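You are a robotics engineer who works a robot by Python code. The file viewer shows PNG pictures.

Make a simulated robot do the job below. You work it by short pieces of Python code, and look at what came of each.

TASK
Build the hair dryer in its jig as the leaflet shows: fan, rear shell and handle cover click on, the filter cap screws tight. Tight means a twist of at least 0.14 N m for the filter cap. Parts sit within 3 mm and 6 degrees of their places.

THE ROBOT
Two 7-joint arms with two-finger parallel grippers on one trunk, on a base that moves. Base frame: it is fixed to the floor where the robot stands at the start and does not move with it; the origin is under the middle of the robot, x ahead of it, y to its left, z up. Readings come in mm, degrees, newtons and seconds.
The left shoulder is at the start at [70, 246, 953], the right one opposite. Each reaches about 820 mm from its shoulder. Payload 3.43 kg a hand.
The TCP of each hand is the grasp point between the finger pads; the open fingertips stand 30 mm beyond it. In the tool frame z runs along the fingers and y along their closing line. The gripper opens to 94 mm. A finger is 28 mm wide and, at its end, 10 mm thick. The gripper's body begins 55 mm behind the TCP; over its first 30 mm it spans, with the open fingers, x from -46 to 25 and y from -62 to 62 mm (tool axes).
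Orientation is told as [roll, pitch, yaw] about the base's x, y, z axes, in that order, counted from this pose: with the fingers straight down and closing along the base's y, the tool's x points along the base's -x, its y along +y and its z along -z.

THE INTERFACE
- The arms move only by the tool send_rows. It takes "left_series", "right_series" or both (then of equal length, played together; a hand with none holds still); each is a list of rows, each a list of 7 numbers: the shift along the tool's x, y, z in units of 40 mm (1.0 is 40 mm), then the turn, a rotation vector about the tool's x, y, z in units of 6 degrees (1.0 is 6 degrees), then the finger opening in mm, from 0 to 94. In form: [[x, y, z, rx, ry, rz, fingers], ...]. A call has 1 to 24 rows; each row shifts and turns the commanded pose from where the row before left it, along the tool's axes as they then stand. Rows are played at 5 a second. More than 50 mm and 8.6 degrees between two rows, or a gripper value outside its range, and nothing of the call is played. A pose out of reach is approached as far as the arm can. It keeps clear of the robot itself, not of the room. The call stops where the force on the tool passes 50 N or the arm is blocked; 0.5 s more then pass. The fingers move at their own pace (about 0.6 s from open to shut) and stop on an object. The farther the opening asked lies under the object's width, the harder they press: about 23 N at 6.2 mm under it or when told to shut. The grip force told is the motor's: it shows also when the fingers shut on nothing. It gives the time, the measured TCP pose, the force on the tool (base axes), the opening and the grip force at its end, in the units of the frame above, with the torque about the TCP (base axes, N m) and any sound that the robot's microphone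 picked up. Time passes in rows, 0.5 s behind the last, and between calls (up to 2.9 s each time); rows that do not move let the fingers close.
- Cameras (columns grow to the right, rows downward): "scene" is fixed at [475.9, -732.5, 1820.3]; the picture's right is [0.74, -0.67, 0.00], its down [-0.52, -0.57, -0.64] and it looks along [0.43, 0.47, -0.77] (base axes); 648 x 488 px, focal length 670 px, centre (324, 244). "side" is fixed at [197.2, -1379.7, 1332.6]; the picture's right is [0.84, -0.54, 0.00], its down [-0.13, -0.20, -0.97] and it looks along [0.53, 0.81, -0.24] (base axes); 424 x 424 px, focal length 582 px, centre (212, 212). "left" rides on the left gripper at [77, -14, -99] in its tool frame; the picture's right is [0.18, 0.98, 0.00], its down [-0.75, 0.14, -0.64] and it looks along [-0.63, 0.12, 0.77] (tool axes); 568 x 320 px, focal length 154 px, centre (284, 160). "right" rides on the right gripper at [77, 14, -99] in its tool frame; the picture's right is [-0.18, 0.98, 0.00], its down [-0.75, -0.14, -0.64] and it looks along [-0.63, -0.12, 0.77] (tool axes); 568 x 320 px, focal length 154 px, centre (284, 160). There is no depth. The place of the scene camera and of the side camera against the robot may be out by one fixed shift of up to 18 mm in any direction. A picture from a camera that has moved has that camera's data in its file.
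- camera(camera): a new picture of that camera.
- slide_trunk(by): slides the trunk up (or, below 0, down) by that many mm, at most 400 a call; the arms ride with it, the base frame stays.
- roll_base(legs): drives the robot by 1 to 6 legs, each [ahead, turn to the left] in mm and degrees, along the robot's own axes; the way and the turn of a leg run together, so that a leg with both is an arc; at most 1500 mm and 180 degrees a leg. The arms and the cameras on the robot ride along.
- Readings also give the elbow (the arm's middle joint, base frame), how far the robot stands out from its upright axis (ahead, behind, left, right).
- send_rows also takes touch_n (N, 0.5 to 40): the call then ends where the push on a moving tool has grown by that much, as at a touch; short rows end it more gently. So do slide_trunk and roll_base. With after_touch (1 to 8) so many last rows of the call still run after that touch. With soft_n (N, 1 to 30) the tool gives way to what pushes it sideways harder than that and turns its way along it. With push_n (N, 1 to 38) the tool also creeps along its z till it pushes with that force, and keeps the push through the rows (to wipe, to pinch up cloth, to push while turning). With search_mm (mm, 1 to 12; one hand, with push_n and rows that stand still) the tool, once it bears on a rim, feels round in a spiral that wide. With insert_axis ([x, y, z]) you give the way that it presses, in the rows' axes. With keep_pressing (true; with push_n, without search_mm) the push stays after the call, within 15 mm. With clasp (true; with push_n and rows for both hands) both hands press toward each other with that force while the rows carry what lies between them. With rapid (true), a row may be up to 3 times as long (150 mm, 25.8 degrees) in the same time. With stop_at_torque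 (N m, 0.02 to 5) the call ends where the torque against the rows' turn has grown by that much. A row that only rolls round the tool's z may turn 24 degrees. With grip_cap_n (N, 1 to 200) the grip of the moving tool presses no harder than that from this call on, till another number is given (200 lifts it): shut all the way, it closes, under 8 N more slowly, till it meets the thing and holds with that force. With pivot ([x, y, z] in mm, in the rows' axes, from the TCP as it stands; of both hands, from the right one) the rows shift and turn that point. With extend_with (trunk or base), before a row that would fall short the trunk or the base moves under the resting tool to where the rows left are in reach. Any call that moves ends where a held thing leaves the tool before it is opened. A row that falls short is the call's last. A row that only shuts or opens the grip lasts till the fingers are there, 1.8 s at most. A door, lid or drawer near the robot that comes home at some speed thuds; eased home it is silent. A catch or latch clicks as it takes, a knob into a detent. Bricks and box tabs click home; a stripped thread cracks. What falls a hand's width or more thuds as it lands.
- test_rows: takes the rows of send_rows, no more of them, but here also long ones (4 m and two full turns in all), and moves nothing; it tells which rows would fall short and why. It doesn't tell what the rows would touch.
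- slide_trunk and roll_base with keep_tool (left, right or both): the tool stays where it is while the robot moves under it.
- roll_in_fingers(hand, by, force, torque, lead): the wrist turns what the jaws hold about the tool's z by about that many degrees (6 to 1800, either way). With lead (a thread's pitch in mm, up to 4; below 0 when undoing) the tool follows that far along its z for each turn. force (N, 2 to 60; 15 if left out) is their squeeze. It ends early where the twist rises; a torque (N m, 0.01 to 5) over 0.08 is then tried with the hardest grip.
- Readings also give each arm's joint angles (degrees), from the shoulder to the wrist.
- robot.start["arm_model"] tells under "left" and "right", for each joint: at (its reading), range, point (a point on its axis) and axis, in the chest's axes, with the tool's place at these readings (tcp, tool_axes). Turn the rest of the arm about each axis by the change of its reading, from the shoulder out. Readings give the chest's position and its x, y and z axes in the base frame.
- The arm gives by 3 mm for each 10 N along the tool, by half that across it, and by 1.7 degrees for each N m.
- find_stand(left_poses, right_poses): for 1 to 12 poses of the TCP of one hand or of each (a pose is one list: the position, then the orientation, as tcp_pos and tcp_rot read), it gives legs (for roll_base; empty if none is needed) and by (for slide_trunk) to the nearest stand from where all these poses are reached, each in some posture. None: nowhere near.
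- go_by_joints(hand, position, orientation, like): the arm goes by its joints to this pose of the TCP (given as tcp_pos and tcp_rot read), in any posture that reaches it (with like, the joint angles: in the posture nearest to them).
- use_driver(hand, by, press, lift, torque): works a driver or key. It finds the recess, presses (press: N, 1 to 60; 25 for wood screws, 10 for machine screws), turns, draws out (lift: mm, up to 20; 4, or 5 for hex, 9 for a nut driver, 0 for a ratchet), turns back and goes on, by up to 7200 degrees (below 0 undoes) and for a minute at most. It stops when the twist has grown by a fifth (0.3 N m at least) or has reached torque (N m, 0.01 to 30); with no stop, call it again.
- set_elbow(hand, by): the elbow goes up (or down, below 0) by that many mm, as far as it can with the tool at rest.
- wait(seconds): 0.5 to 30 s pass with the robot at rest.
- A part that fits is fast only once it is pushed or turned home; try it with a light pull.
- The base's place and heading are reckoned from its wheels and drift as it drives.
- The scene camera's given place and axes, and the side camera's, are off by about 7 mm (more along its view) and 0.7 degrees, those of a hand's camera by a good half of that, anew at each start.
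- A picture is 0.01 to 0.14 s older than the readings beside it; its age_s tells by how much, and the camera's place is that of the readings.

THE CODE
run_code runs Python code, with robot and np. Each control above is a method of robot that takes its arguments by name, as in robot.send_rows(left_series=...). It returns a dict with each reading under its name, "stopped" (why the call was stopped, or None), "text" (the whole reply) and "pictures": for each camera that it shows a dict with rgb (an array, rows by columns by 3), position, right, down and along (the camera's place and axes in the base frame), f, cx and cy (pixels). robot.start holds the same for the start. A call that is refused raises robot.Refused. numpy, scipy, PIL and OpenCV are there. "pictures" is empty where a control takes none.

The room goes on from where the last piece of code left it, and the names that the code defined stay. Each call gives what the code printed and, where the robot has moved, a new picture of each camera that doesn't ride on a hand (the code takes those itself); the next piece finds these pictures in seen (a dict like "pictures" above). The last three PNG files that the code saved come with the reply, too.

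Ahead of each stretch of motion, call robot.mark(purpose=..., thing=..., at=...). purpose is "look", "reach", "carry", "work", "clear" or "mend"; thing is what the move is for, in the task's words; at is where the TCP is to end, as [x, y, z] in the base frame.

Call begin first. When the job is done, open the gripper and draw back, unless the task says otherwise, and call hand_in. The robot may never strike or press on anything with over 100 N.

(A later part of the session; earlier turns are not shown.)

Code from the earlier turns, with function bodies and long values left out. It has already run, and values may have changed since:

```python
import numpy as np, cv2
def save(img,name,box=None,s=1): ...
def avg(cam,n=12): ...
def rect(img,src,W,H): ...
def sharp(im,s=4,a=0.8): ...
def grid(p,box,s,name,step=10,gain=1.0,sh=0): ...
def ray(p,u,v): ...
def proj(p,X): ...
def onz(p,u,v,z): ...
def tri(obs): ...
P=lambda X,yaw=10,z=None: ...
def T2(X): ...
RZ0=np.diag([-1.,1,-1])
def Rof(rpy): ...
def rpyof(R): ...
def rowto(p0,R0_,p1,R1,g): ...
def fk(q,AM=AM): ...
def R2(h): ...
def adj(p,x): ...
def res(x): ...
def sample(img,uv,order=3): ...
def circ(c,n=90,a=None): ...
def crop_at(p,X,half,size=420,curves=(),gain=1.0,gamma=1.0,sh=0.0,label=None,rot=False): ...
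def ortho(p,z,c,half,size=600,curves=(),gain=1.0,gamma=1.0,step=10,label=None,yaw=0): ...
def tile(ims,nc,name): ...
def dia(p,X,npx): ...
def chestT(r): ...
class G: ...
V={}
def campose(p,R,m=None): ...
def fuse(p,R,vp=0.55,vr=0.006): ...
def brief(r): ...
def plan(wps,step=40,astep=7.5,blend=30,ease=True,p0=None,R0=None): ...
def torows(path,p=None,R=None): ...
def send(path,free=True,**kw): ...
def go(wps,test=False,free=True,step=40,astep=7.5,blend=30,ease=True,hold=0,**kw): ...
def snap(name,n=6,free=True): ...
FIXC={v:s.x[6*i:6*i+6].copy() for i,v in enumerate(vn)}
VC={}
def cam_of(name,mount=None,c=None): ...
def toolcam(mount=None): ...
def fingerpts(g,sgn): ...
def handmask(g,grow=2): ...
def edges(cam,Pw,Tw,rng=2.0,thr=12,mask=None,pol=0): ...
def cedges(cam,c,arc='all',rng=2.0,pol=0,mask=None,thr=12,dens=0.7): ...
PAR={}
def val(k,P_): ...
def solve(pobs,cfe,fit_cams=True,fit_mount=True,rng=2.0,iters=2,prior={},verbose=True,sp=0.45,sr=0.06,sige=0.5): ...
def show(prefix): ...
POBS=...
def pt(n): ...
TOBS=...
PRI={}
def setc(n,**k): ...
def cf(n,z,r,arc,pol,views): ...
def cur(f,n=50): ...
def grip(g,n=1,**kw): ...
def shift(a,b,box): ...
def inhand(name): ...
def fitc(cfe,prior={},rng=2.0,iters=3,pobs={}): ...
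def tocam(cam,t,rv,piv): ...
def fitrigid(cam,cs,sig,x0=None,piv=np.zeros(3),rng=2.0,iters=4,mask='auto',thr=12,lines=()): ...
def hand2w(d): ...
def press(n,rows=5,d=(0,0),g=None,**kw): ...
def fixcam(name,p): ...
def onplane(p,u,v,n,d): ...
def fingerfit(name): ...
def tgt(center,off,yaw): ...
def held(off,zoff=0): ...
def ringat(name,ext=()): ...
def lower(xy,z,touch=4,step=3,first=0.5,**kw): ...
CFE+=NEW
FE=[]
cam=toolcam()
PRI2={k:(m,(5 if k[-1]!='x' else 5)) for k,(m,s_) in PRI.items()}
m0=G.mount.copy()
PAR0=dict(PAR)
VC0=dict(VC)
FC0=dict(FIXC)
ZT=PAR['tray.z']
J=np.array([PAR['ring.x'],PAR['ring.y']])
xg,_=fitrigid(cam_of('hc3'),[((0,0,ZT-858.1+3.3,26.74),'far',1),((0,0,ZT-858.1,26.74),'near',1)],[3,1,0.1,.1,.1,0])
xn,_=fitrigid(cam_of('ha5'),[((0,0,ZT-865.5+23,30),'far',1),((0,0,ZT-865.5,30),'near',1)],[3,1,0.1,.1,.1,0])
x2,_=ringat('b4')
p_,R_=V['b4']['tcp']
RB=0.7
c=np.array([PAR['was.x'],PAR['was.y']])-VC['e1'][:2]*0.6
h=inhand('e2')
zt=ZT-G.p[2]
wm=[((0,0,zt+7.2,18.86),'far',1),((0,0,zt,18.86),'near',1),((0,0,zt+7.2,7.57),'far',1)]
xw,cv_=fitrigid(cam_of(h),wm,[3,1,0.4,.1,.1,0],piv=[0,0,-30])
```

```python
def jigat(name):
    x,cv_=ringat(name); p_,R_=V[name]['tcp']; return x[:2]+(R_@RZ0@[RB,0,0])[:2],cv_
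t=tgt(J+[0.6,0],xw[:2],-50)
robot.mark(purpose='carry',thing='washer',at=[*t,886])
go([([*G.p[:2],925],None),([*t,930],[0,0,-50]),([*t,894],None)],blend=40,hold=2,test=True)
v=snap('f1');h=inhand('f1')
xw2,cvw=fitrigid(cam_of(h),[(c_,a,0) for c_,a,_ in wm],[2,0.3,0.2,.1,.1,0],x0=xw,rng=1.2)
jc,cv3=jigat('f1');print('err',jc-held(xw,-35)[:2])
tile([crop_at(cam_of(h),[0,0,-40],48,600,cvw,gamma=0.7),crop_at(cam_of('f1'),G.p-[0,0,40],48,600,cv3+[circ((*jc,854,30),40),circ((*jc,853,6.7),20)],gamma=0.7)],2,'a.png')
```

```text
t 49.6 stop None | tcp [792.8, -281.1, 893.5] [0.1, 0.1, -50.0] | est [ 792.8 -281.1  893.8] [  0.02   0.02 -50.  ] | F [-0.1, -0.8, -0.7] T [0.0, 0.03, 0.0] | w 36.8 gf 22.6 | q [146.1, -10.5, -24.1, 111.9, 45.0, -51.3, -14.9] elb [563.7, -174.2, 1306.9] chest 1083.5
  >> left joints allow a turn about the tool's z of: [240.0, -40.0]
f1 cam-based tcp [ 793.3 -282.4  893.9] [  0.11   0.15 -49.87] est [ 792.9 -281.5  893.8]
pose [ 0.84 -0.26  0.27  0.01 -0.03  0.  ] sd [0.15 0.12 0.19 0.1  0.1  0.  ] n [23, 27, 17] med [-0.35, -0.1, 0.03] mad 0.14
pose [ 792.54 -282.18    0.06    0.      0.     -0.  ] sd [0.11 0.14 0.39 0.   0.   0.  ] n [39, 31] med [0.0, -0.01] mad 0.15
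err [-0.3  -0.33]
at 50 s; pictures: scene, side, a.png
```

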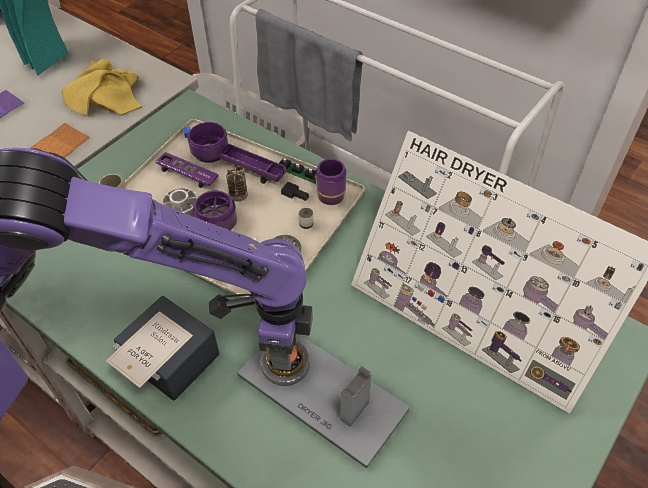

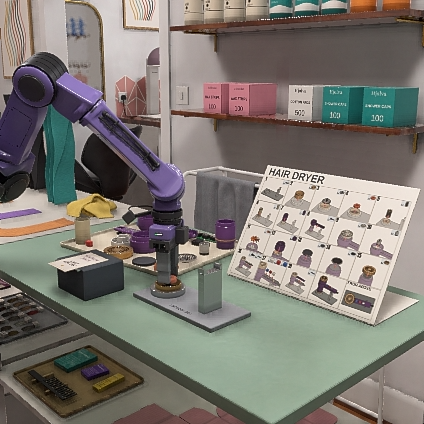

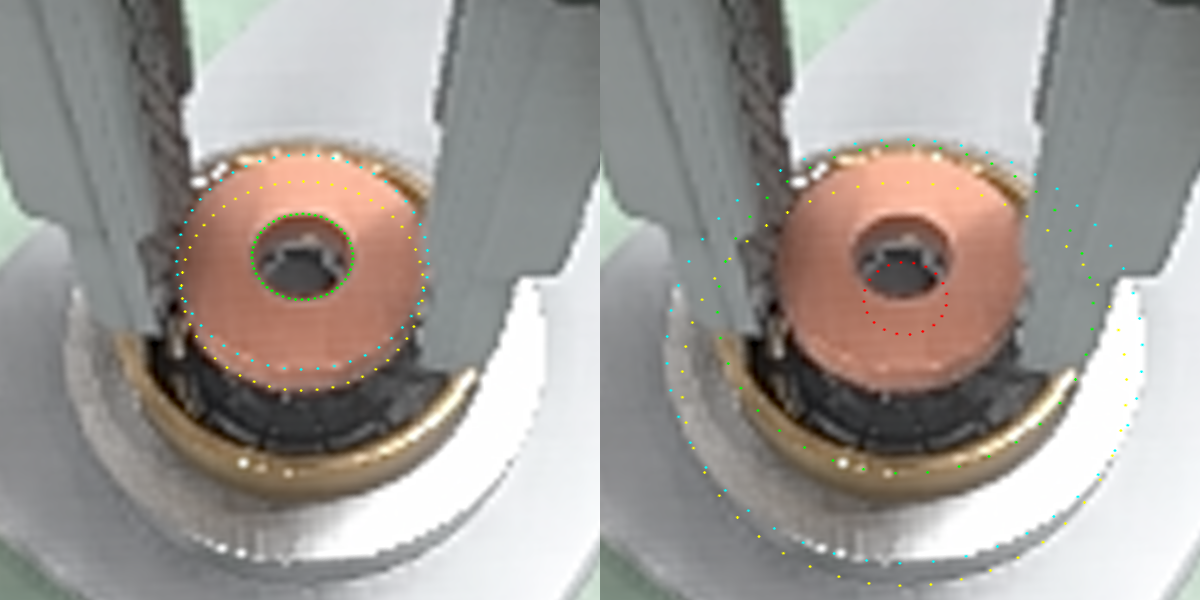

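```python
r=lower(G.p[:2]+[-0.2,-0.25],882.5,touch=3,step=2)
v=snap('f2',free=False);h=inhand('f2')
xw2,cvw=fitrigid(cam_of(h),[(c_,a,0) for c_,a,_ in wm],[2,0.3,1,.1,3,0],x0=xw,rng=1.5,piv=[0,0,-30])
jc,cv3=jigat('f2');print('err',jc-held(xw,-35)[:2])
tile([crop_at(cam_of(h),[0,0,-35],40,600,cvw,gamma=0.7),crop_at(cam_of('f2'),G.p-[0,0,35],40,600,[],gamma=0.7)],2,'a.png')
```

```text
t 51.6 stop stopped in row 7 (left hand): the force on the tool changed by as much as was asked; the commanded pose now lies on the row's line, as far along as the tool got | tcp [792.4, -282.6, 886.1] [0.1, 0.1, -50.0] | est [ 792.4 -282.6  886.1] [  0.1   0.1 -50. ] | F [0.4, -0.1, 0.0] T [-0.02, -0.05, 0.02] | w 36.8 gf 22.7 | q [145.4, -10.2, -23.6, 112.0, 44.9, -50.1, -15.4] elb [565.7, -177.8, 1303.5] chest 1083.5
  >> left joints allow a turn about the tool's z of: [240.0, -50.0]
  >> stopped in row 7 (left hand): the force on the tool changed by as much as was asked; the commanded pose now lies on the row's line, as far along as the tool got
f2 cam-based tcp [ 791.8 -282.   885.9] [  0.06   0.17 -49.88] est [ 792.4 -282.6  886.1]
pose [ 0.58 -0.27  0.64 -0.   -1.07 -0.  ] sd [0.35 0.13 0.65 0.1  1.22 0.  ] n [25, 25, 17] med [-0.02, -0.03, 0.03] mad 0.08
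pose [ 793.23 -282.74    0.02    0.      0.     -0.  ] sd [0.1  0.12 0.39 0.   0.   0.  ] n [43, 38] med [0.08, -0.04] mad 0.15
err [0.91 0.17]
at 52 s; pictures: scene, side, a.png
```

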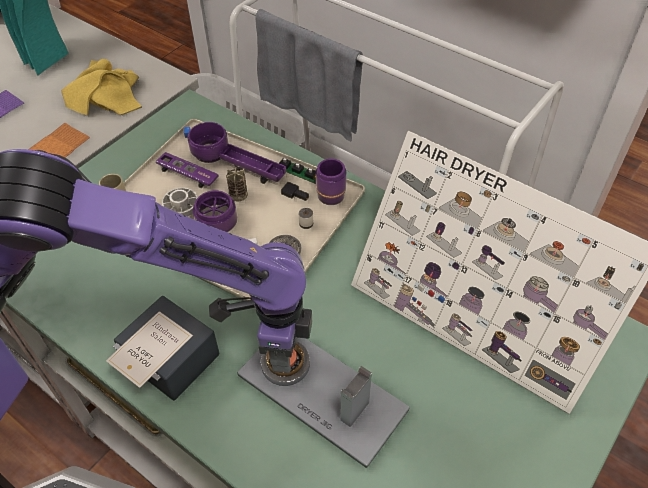

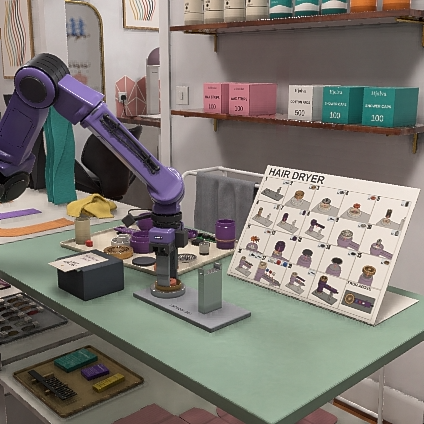

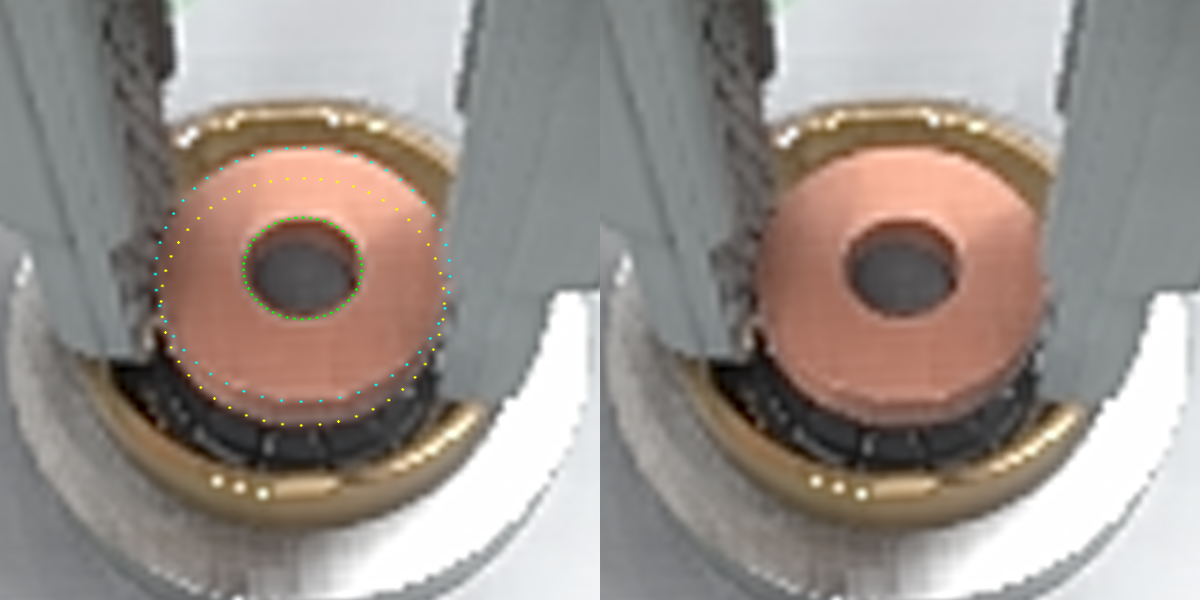

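```python
robot.mark(purpose='clear',thing='washer',at=[792,-282,886])
send([(G.p.copy(),G.R.copy(),46)],free=False)
v=snap('f3',free=False)
jc,cv3=jigat('f3')
xw3,cvw=fitrigid(cam_of('f3'),[((*jc,846,18.86),'far',0),((*jc,846,7.57),'all',0)],[1,1,3,.1,.1,0],rng=2)
ims=[crop_at(cam_of('f3'),G.p-[0,0,38],40,600,cvw+[circ((*jc,853,6.7),20)],gamma=0.7),crop_at(cam_of('f3'),G.p-[0,0,38],40,600,[],gamma=0.7)]
tile(ims,2,'a.png')
hp=pt('p_heater');print(hp)
tile([ortho(cam_of(n),hp[2],hp,32,400,label=n,gain=1.3) for n in('a2','a3','a4')]+[crop_at(cam_of(n),hp-[0,0,33],48,400,[circ((*hp,19),30),circ((*hp[:2],ZT,19),30)],gain=1.3,label=n) for n in('D','a1','a3')],3,'b.png')
```

```text
t 52.1 stop None | tcp [792.3, -282.7, 886.2] [0.1, 0.1, -50.0] | est [ 792.4 -282.6  886.1] [  0.1   0.1 -50. ] | F [0.9, 0.1, 0.8] T [-0.04, 0.0, 0.02] | w 45.6 gf 0.1 | q [145.4, -10.2, -23.6, 112.0, 44.9, -50.1, -15.4] elb [565.7, -177.8, 1303.5] chest 1083.5
  >> left joints allow a turn about the tool's z of: [240.0, -50.0]
f3 cam-based tcp [ 791.7 -282.1  885.9] [  0.04   0.18 -49.88] est [ 792.4 -282.6  886.1]
pose [ 793.32 -282.5     0.02    0.      0.     -0.  ] sd [0.1  0.12 0.39 0.   0.   0.  ] n [43, 34] med [-0.03, -0.02] mad 0.12
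pose [-0.21 -0.11  0.2   0.01 -0.04 -0.  ] sd [0.81 0.83 0.92 0.06 0.06 0.  ] n [42, 23] med [0.01, -0.11] mad 0.11
[971.9   84.51 885.1 ]
at 52 s; pictures: scene, side, a.png, b.png
```

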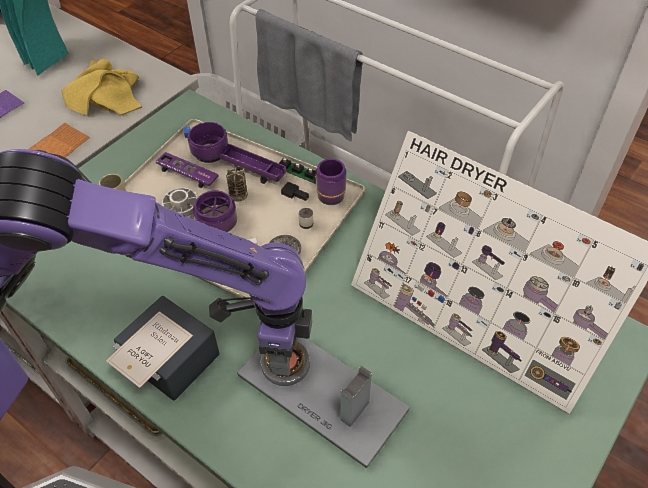

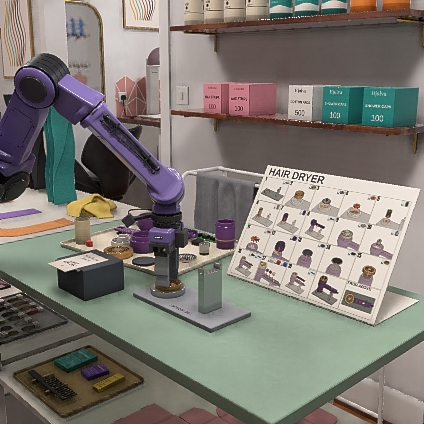

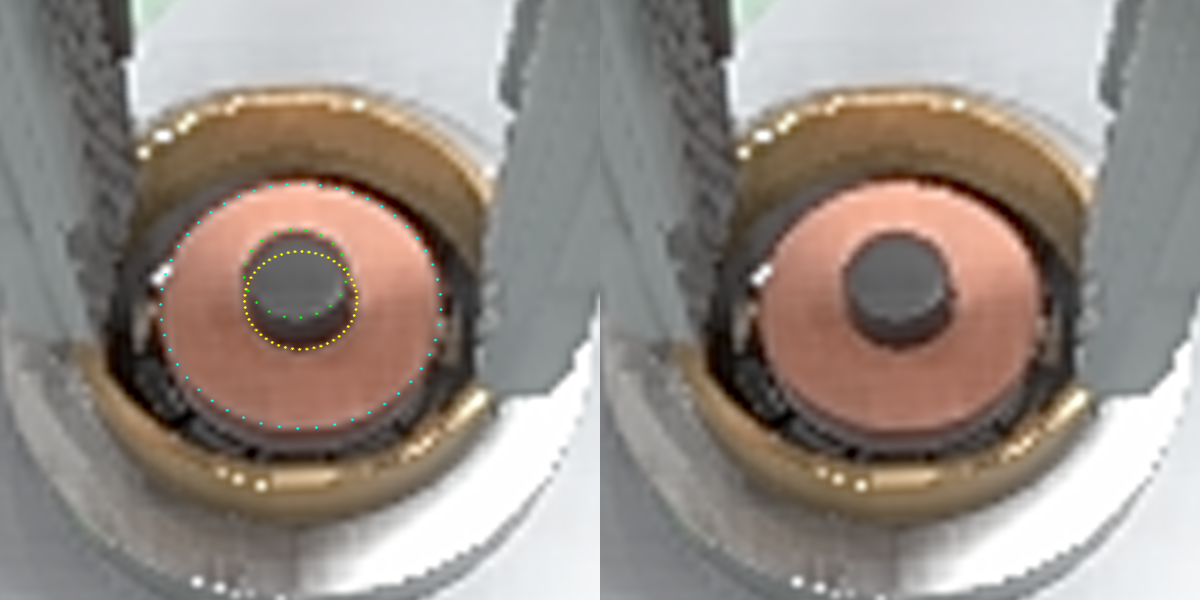

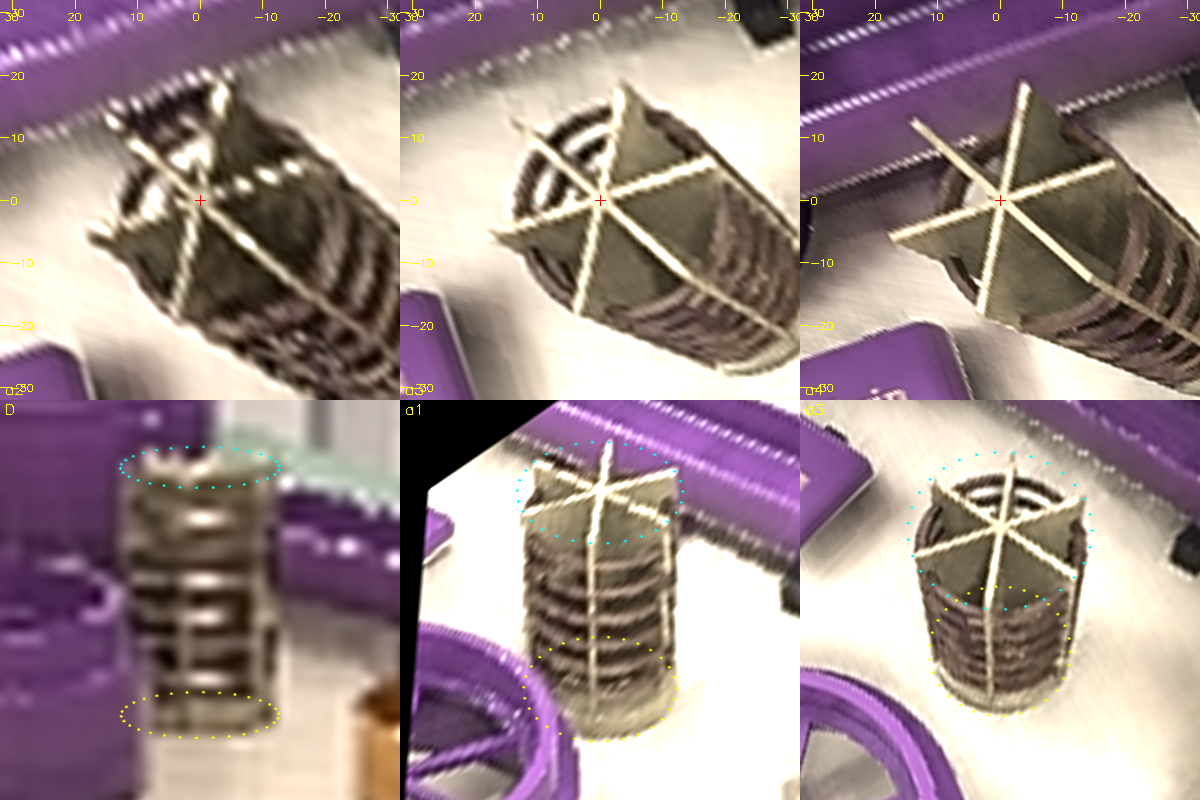

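```python
robot.mark(purpose='reach',thing='heater',at=[hp[0],hp[1],892])
go([([792.4,-282.6,945],None,46),([hp[0]-10,hp[1]-20,960],[0,0,-12],52),([hp[0],hp[1],930],None,52)],blend=40,hold=2,test=True)
v=snap('g1')
def star(c,z,a0,r=18.5): return [((c[0]+2.5*np.cos(a),c[1]+2.5*np.sin(a),z),(c[0]+r*np.cos(a),c[1]+r*np.sin(a),z)) for a in np.radians(a0+60*np.arange(6))]
xh,cvh=fitrigid(cam_of('g1'),[((hp[0],hp[1],ZT,19),'near',1)],[3,3,0.1,0,0,0],rng=3)
tile([ortho(cam_of('g1'),hp[2],hp,32,600,gain=1.2,step=5),crop_at(cam_of('g1'),hp-[0,0,30],45,600,cvh,gain=1.2)],2,'a.png')
grid(v,(0,0,568,200),2.4,'b.png',step=20)
```

```text
t 55.4 stop None | tcp [972.5, 85.7, 929.5] [0.1, -0.2, -11.9] | est [972.3  85.3 929.7] [  0.05  -0.11 -11.95] | F [-0.2, -0.7, 0.1] T [0.0, -0.03, -0.02] | w 51.7 gf 0.0 | q [153.3, 27.4, -70.8, 94.3, 38.0, -62.4, -19.6] elb [705.1, -25.4, 1298.3] chest 1083.3
  >> left joints allow a turn about the tool's z of: [160.0, -200.0]
g1 cam-based tcp [972.7  85.4 931. ] [  0.11  -0.23 -11.89] est [972.5  85.3 930.2]
pose [ 0.25 -0.53 -0.    0.    0.   -0.  ] sd [0.17 0.25 0.1  0.   0.   0.  ] n [23] med [0.02] mad 0.15
at 55 s; pictures: scene, side, a.png, b.png
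```

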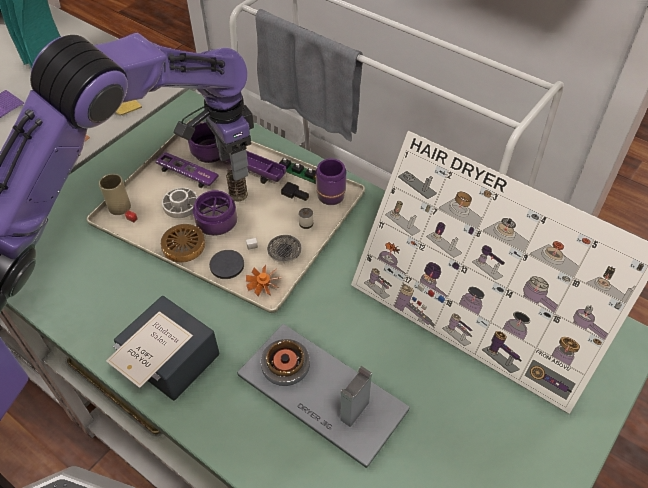

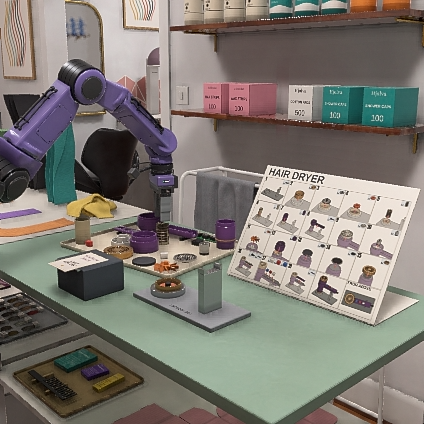

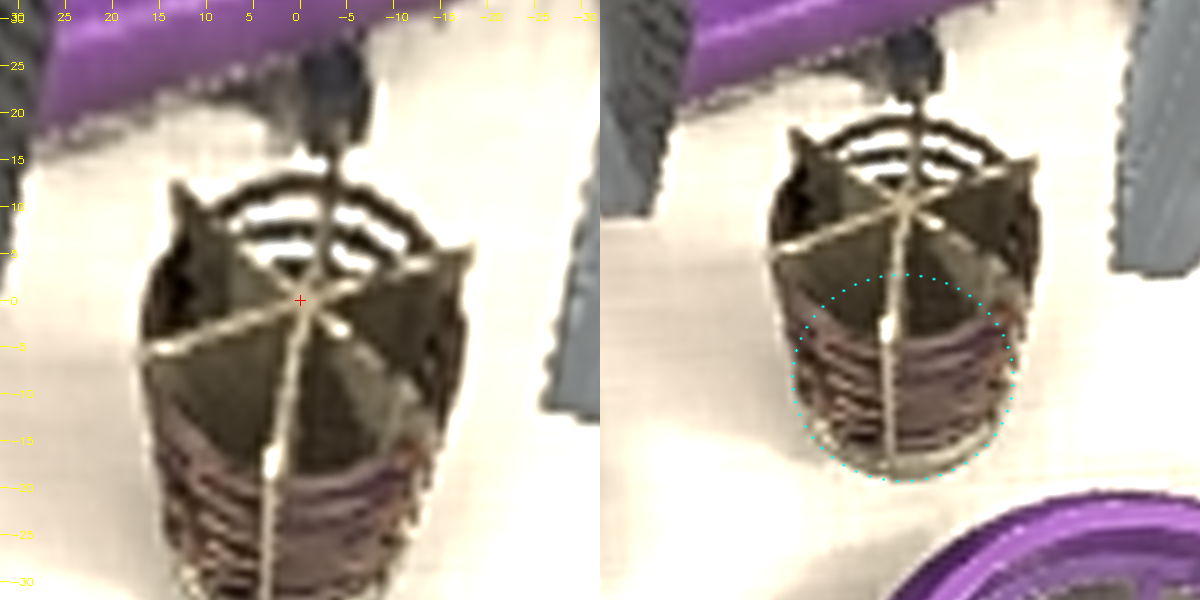

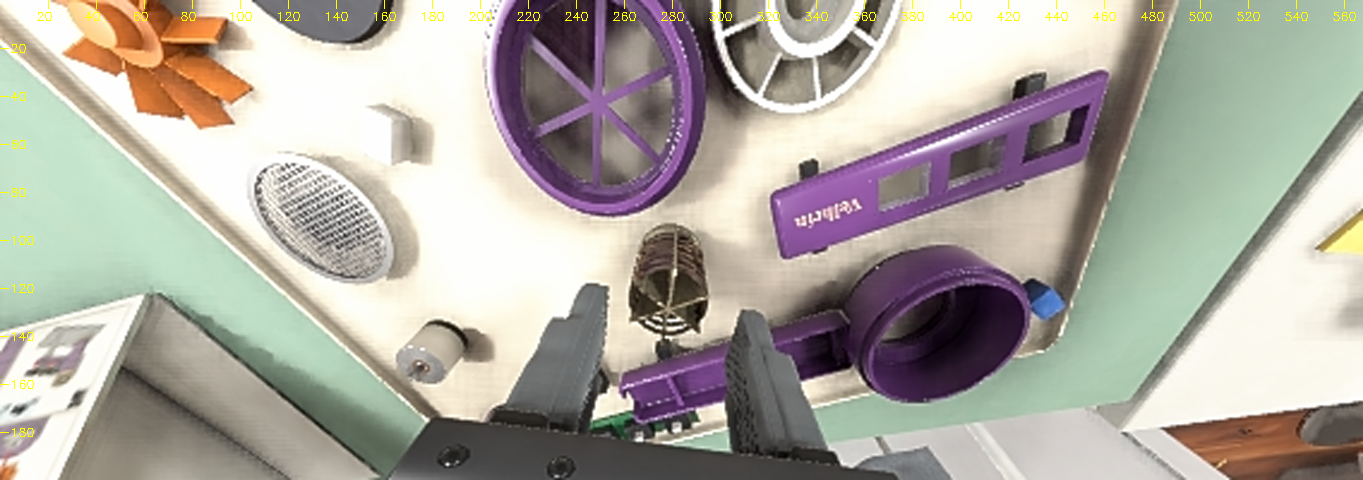

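```python
c=hp[:2]+[0.1,-0.6]
go([([*c,892],[0,0,-12],50)],step=20,hold=1)
r=grip(0);v=snap('g2');h=inhand('g2')
zb=ZT-G.p[2];ztop=hp[2]-G.p[2]
hm=[((0,0,zb,19),'near',1)]
xh,cvh=fitrigid(cam_of(h),hm,[3,3,0.1,0,0,0],rng=2.5)
tile([ortho(cam_of(h),ztop,[0,0],28,600,gain=1.3,step=5),crop_at(cam_of(h),[0,0,-35],40,600,cvh,gain=1.2)],2,'a.png')
```

```text
t 56.8 stop None | tcp [971.0, 83.9, 893.0] [0.0, 0.1, -11.9] | est [971.7  83.9 892.3] [ -0.     0.03 -11.97] | F [-0.3, 0.5, 0.3] T [0.0, 0.01, -0.03] | w 49.6 gf 0.0 | q [151.2, 30.9, -68.3, 95.0, 37.2, -56.9, -21.8] elb [725.0, -21.4, 1284.3] chest 1083.3
  >> left joints allow a turn about the tool's z of: [170.0, -210.0]
t 57.9 stop None | tcp [970.7, 83.4, 893.3] [0.0, 0.1, -11.9] | est [971.5  83.8 892.5] [ -0.     0.05 -11.95] | F [-0.5, -0.6, 1.0] T [0.01, 0.06, 0.02] | w 36.6 gf 22.7 | q [151.2, 30.9, -68.3, 95.1, 37.2, -57.0, -21.8] elb [720.8, -22.1, 1282.1] chest 1083.3
  >> left joints allow a turn about the tool's z of: [170.0, -210.0]
g2 cam-based tcp [970.2  84.8 893.3] [ -0.13   0.06 -11.82] est [971.2  84.  892.7]
pose [ 1.15  0.09 -0.    0.   -0.    0.  ] sd [0.15 0.2  0.1  0.   0.   0.  ] n [26] med [-0.0] mad 0.07
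at 58 s; pictures: scene, side, a.png
```

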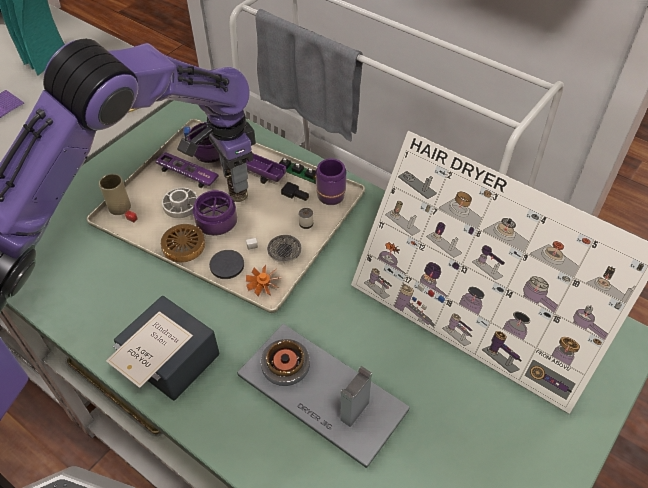

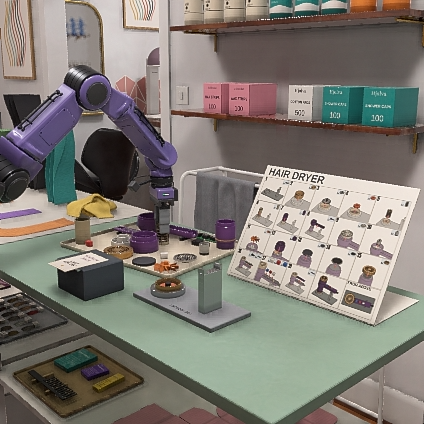

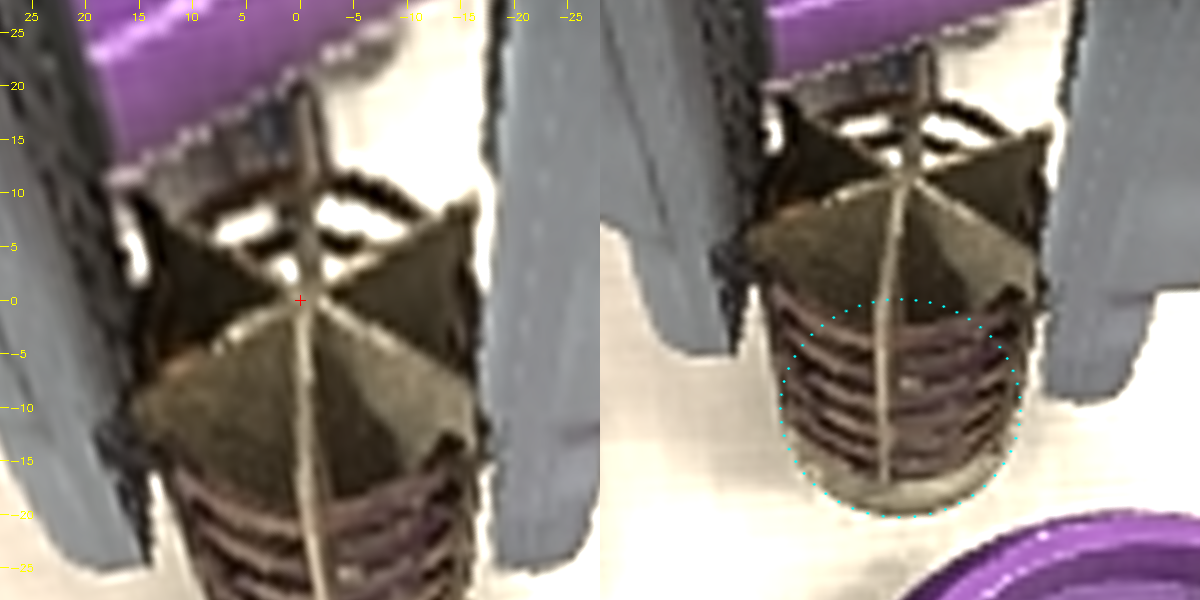

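```python
oh=np.array([0.8,-0.1]);J1=np.array([793.2,-282.3])
t=tgt(J1,oh,-25)
robot.mark(purpose='carry',thing='heater',at=[*t,915])
go([([*G.p[:2],968],None),([*t,968],[0,0,-25]),([*t,928],None)],blend=40,hold=2,test=True)
v=snap('h1');h=inhand('h1')
xh2,cvh=fitrigid(cam_of(h),[((0,0,zb,19),'near',0)],[1,1,0.1,0,0,0],x0=xh,rng=1.2)
jc,cv3=jigat('h1');print('jig',jc,'err',jc-held(oh,zb)[:2])
tile([crop_at(cam_of(h),[0,0,-60],48,600,cvh,gamma=0.7),crop_at(cam_of('h1'),G.p-[0,0,60],48,600,cv3+[circ((*jc,854,30),40),circ((*jc,846,18.9),30)],gamma=0.7)],2,'a.png')
```

```text
t 61.4 stop None | tcp [791.3, -281.9, 927.8] [0.0, -0.1, -25.1] | est [ 791.9 -281.9  927.9] [ -0.    -0.02 -25.02] | F [-0.5, 0.0, -0.9] T [-0.01, -0.03, 0.01] | w 36.6 gf 22.8 | q [150.4, -11.9, -24.9, 111.8, 44.7, -56.6, 12.8] elb [551.6, -164.6, 1319.5] chest 1083.8
  >> left joints allow a turn about the tool's z of: [270.0, -30.0]
h1 cam-based tcp [ 792.4 -281.2  927.1] [ -0.05   0.03 -25.06] est [ 792.1 -281.7  927.7]
pose [ 1.31 -0.39  0.   -0.   -0.    0.  ] sd [0.18 0.22 0.1  0.   0.   0.  ] n [19] med [0.0] mad 0.09
pose [ 793.12 -281.91    0.15   -0.      0.      0.  ] sd [0.11 0.15 0.4  0.   0.   0.  ] n [41, 35] med [-0.06, -0.0] mad 0.18
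jig [ 793.75 -282.21] err [ 0.96 -0.1 ]
at 61 s; pictures: scene, side, a.png
```

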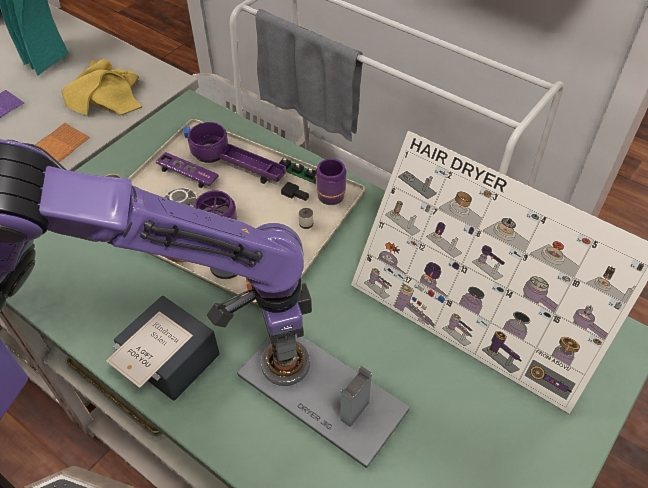

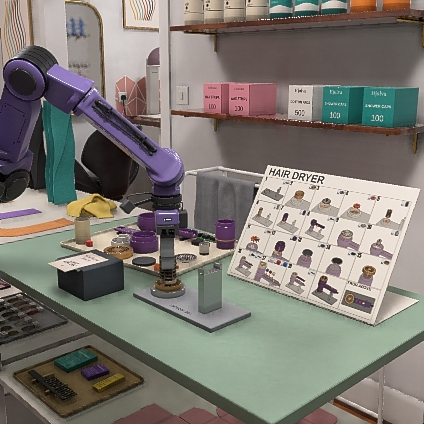

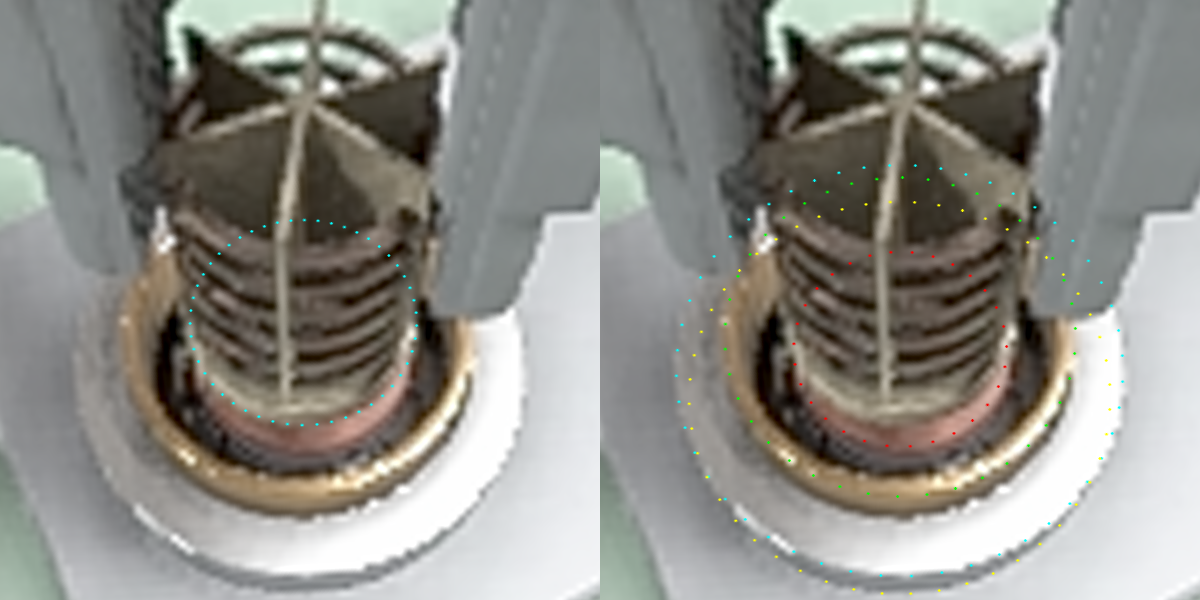

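```python
r=lower(G.p[:2]+[0.7,0.0],911,touch=3.5,step=2.5)
v=snap('h2',free=False);h=inhand('h2')
jc,cv3=jigat('h2');print('jig',jc,'err',jc-held(oh,zb)[:2],'bottom',G.p[2]+zb)
tile([crop_at(cam_of(h),[0,0,-55],45,600,cvh,gamma=0.7)],1,'a.png')
```

```text
t 63.5 stop stopped in row 8 (left hand): the force on the tool changed by as much as was asked; the commanded pose now lies on the row's line, as far along as the tool got | tcp [791.2, -282.8, 916.9] [0.0, 0.0, -25.1] | est [ 791.2 -282.8  916.9] [  0.    0.  -25.1] | F [-0.3, -0.8, 0.0] T [-0.02, -0.01, 0.0] | w 36.6 gf 22.8 | q [149.3, -11.4, -24.5, 112.0, 44.6, -54.9, 12.1] elb [555.2, -168.3, 1314.4] chest 1083.7
  >> left joints allow a turn about the tool's z of: [270.0, -30.0]
  >> stopped in row 8 (left hand): the force on the tool changed by as much as was asked; the commanded pose now lies on the row's line, as far along as the tool got
h2 cam-based tcp [ 792.4 -282.1  916.7] [ -0.01  -0.07 -24.94] est [ 791.2 -282.8  916.9]
pose [ 792.1  -282.97    0.05    0.     -0.     -0.  ] sd [0.11 0.13 0.39 0.   0.   0.  ] n [42, 37] med [-0.1, 0.07] mad 0.12
jig [ 792.74 -283.27] err [ 0.85 -0.04] bottom 847.5281955272145
at 64 s; pictures: scene, side, a.png
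```

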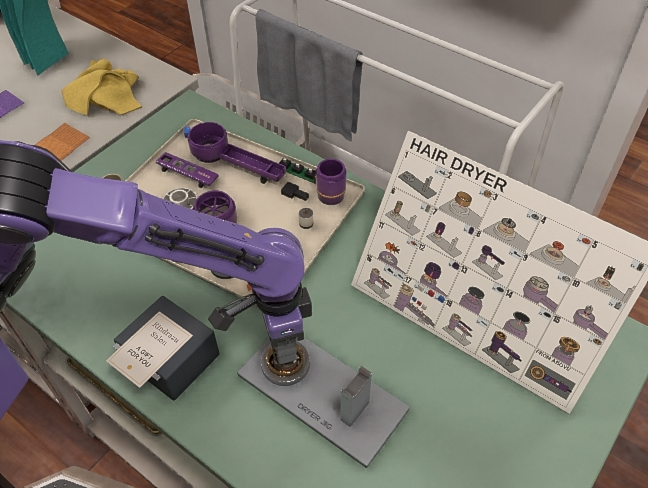

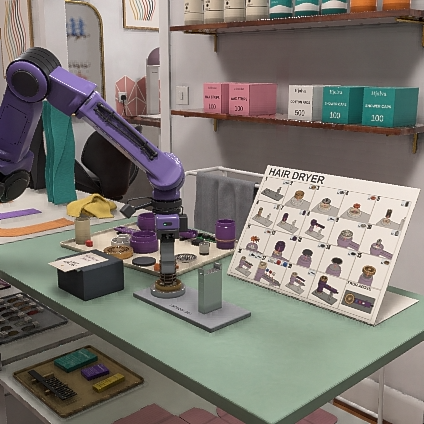

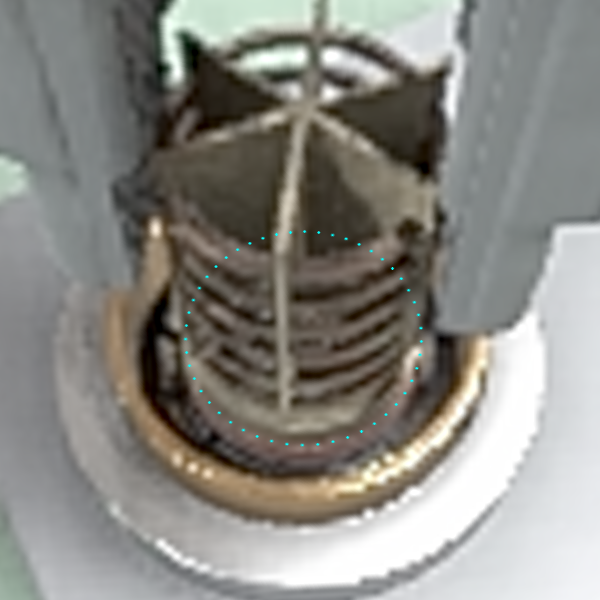

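```python
G.p=np.array([791.8,-282.4,916.8])
robot.mark(purpose='clear',thing='heater',at=[792,-282,960])
send([(G.p.copy(),G.R.copy(),50)],free=False)
v=snap('h3',free=False);h=inhand('h3')
im1=crop_at(cam_of(h),[0,0,-45],45,600,cvh,gamma=0.7)
c=np.array([PAR['sle.x'],PAR['sle.y']])
robot.mark(purpose='reach',thing='mica sleeve',at=[*c,905])
go([([791.8,-282.4,975],None,50),([c[0]+5,c[1]-30,975],[0,0,-15],58),([*c,940],None,58)],blend=30,hold=2,test=True)
v=snap('i1')
sm=[((*c,PAR['sle.z1'],PAR['sle.ri']),'all',1),((*c,ZT,22.0),'near',1)]
xs,cvs=fitrigid(cam_of('i1'),sm,[3,3,0.5,0,0,0],rng=3)
tile([im1,crop_at(cam_of('i1'),[*c,870],45,600,cvs)],2,'a.png')
```

```text
t 64.1 stop None | tcp [791.2, -282.8, 916.7] [0.0, -0.1, -25.1] | est [ 791.8 -282.4  916.8] [  0.    0.  -25.1] | F [-0.1, -0.1, 0.0] T [-0.01, 0.01, 0.02] | w 49.9 gf 0.1 | q [149.3, -11.5, -24.5, 112.0, 44.6, -54.8, 12.1] elb [555.2, -168.3, 1314.4] chest 1083.8
  >> left joints allow a turn about the tool's z of: [270.0, -30.0]
h3 cam-based tcp [ 792.3 -282.1  916.6] [  0.    -0.13 -24.93] est [ 791.8 -282.4  916.8]
t 68.2 stop None | tcp [775.6, 218.8, 939.8] [-0.1, 0.0, -14.9] | est [775.4 218.4 939.9] [ -0.05  -0.   -14.95] | F [-0.7, -0.5, -0.2] T [0.03, 0.01, -0.01] | w 58.3 gf 0.0 | q [154.3, 18.6, -103.1, 124.7, 54.9, -58.9, -70.2] elb [672.9, -32.9, 1324.0] chest 1083.9
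  >> left joints allow a turn about the tool's z of: [110.0, -250.0]
i1 cam-based tcp [775.8 218.9 940.6] [  0.04   0.11 -14.98] est [775.6 218.6 940.1]
pose [ 0.37  0.19 -0.42 -0.    0.    0.  ] sd [0.17 0.11 0.36 0.   0.   0.  ] n [65, 20] med [0.05, 0.03] mad 0.07
at 68 s; pictures: scene, side, a.png
```

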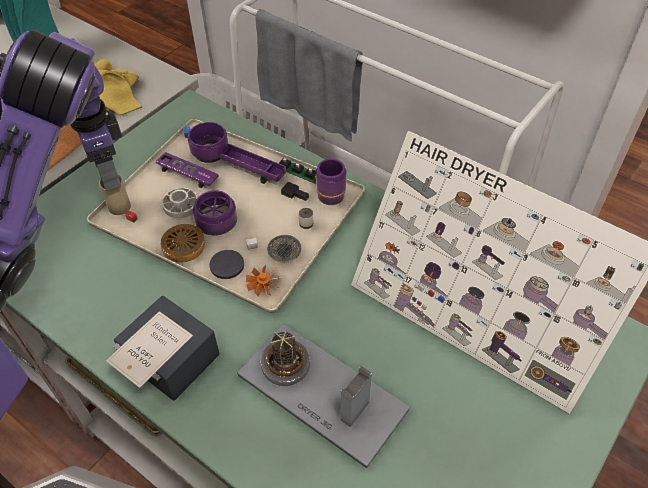

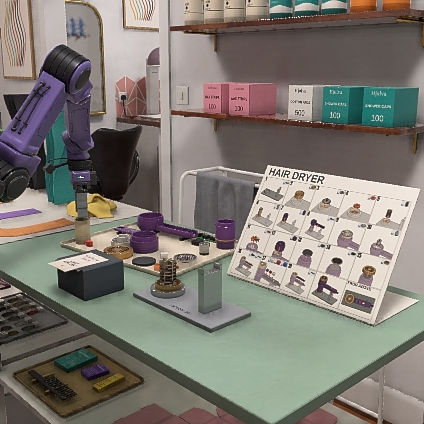

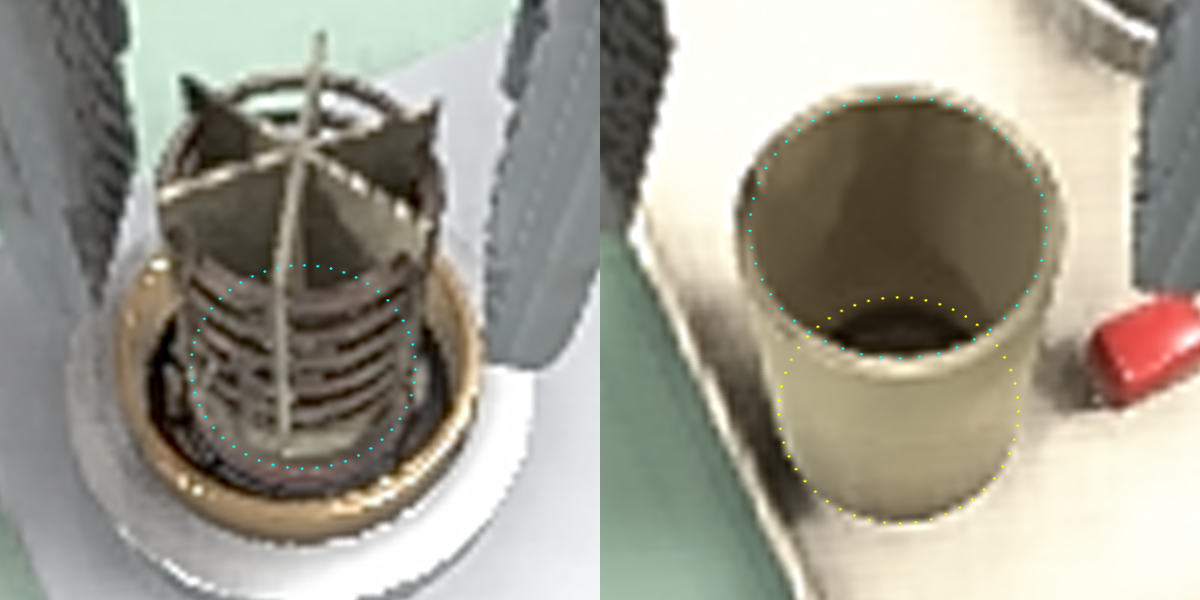

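```python
c=c+xs[:2]
go([([*c,905],[0,0,-15],56)],step=20,hold=1)
r=grip(0);v=snap('i2');h=inhand('i2')
zb=ZT-G.p[2];ztop=PAR['sle.z1']-G.p[2]
sm=[((0,0,ztop,PAR['sle.ri']),'all',1),((0,0,zb,22.0),'near',1)]
xs,cvs=fitrigid(cam_of(h),sm,[3,1,0.4,1,1,0],rng=2.5,piv=[0,0,zb])
jc3,_=jigat('h3');hz=846.3+hp[2]-ZT
im0=ortho(cam_of('h3'),hz,jc3,24,400,step=5,gain=1.2);im1=crop_at(cam_of(h),[0,0,-40],45,400,cvs)
t=tgt(J1,xs[:2],-25)
robot.mark(purpose='carry',thing='mica sleeve',at=[*t,920])
go([([*G.p[:2],1015],None),([*t,1020],[0,0,-25]),([*t,997],None)],blend=45,hold=2,test=True)
v=snap('j1');h=inhand('j1')
xs2,cvs=fitrigid(cam_of(h),[sm[0],(sm[1][0],'near',0)],[3,1,0.4,1,1,0],rng=1.5,piv=[0,0,zb],x0=xs)
jc,cv3=jigat('j1');print('jig',jc,'err',jc-held(xs,zb)[:2])
tile([im0,im1],2,'a.png')
tile([crop_at(cam_of(h),[0,0,-85],45,600,cvs,gamma=0.7),crop_at(cam_of('j1'),G.p-[0,0,110],48,600,cv3+[circ((*jc,854,30),40),circ((*jc,hz,18.9),30)],gamma=0.7)],2,'b.png')
```

```text
t 69.3 stop None | tcp [774.1, 217.0, 904.3] [0.0, 0.1, -14.9] | est [775.  217.5 904.8] [ -0.     0.03 -14.97] | F [-0.3, -0.5, 0.3] T [-0.02, 0.02, 0.01] | w 55.6 gf 0.0 | q [155.7, 23.1, -100.2, 125.6, 55.5, -51.6, -74.3] elb [680.2, -15.1, 1319.6] chest 1083.9
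  >> left joints allow a turn about the tool's z of: [110.0, -250.0]
t 70.3 stop None | tcp [774.4, 217.0, 904.2] [0.0, 0.1, -14.9] | est [774.9 217.4 904.7] [ -0.     0.05 -14.95] | F [-1.8, 0.5, -0.3] T [0.0, -0.02, 0.03] | w 43.1 gf 23.0 | q [155.7, 23.1, -100.2, 125.6, 55.5, -51.6, -74.2] elb [680.2, -15.1, 1319.6] chest 1083.9
  >> left joints allow a turn about the tool's z of: [110.0, -250.0]
i2 cam-based tcp [775.7 217.8 905. ] [  0.11   0.08 -14.92] est [775.  217.5 904.7]
pose [ 0.02 -0.25  0.1  -0.08 -0.16  0.  ] sd [0.21 0.24 0.29 0.22 0.15 0.  ] n [53, 22] med [0.02, -0.03] mad 0.08
pose [ 792.71 -282.52    0.05    0.     -0.      0.  ] sd [0.11 0.13 0.39 0.   0.   0.  ] n [42, 37] med [-0.13, 0.07] mad 0.15
NOT MOVED: left hand would fall short: row 12, 13, 14, 15, 16, 17, 18 (row 12: joint 2 at its end (1 is at the shoulder); short by 29.0 mm and 1.0 degrees; another posture of the arm reaches the last pose; with extend_with the robot looks for a place from which the rows are in reach)
j1 cam-based tcp [775.7 217.8 905. ] [  0.11   0.08 -14.92] est [775.1 217.5 904.8]
pose [-0.08 -0.14  0.2  -0.   -0.13  0.  ] sd [0.18 0.19 0.29 0.18 0.14 0.  ] n [53, 28] med [0.02, -0.04] mad 0.09
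numpy/_core/fromnumeric.py:3860: RuntimeWarning: Mean of empty slice.
  return _methods._mean(a, axis=axis, dtype=dtype,
numpy/_core/_methods.py:144: RuntimeWarning: invalid value encountered in scalar divide
  ret = ret.dtype.type(ret / rcount)
pose [ 792.48 -281.97    0.      0.      0.      0.  ] sd [3.  3.  0.4 0.  0.  0. ] n [0, 0] med [None, None] mad nan
jig [ 793.16 -282.15] err [  18.13 -499.5 ]
at 70 s; pictures: scene, side, a.png, b.png
```

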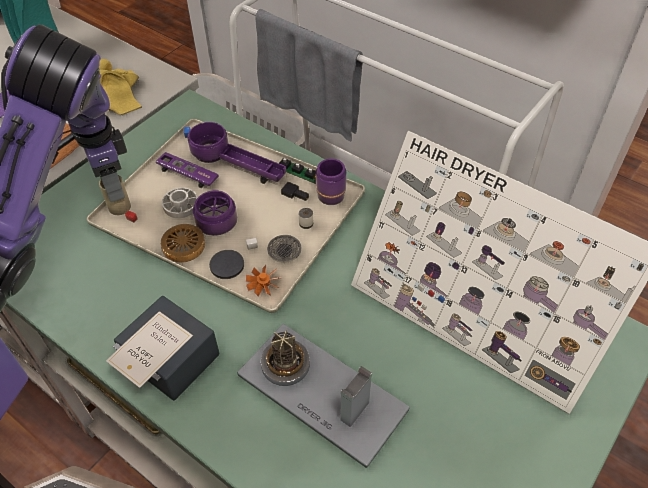

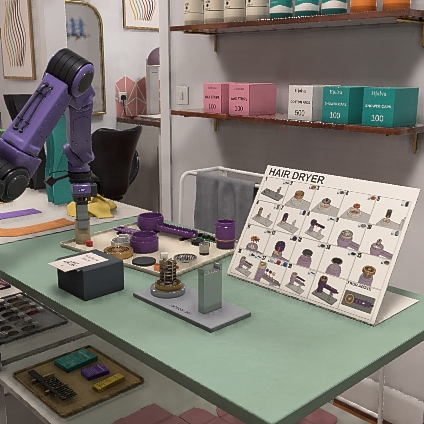

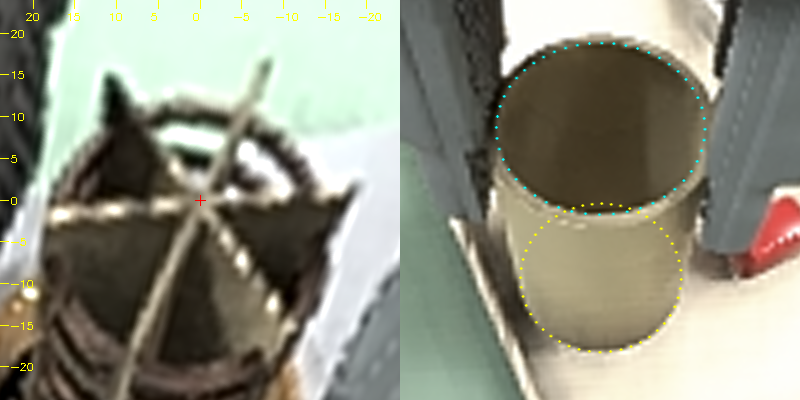

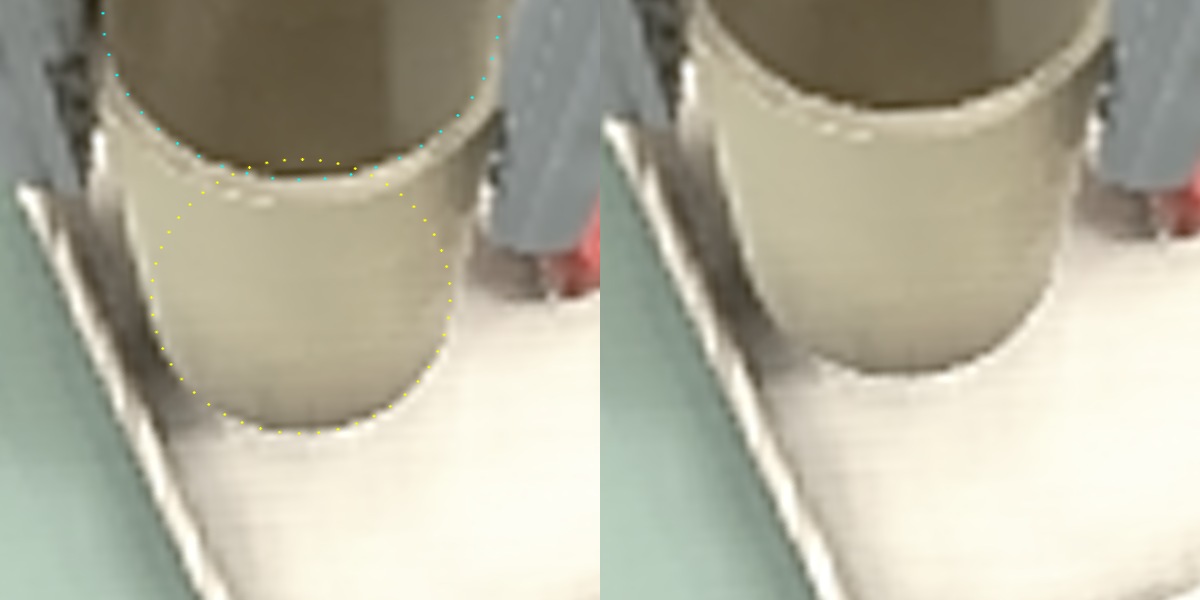

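```python
def tst(wps,**k):
    path=plan(wps,**k); path=path if len(path)<=24 else [path[i] for i in np.linspace(0,len(path)-1,24).round().astype(int)]
    return robot.test_rows(left_series=torows(path))['text']
for via,z1,z2 in (([850,0],985,1010),([880,0],985,1010),([920,0],985,1010),([880,-120],985,1005),([830,-100],975,1005)):
    print(via,tst([([*G.p[:2],z1-10],None),([*via,z1],[0,0,-20]),([*t,z2],[0,0,-25]),([*t,997],None)],blend=80))
for z in (1040,1080,1120):
    print(z,tst([([*G.p[:2],975],None),([900,0,985],[0,0,-20]),([*t,z],[0,0,-25])],blend=80))
```

```text
[850, 0] every row is in reach
[880, 0] every row is in reach
[920, 0] every row is in reach
[880, -120] every row is in reach
[830, -100] every row is in reach
1040 every row is in reach
1080 every row is in reach
1120 every row is in reach
at 70 s; pictures: scene, side
```

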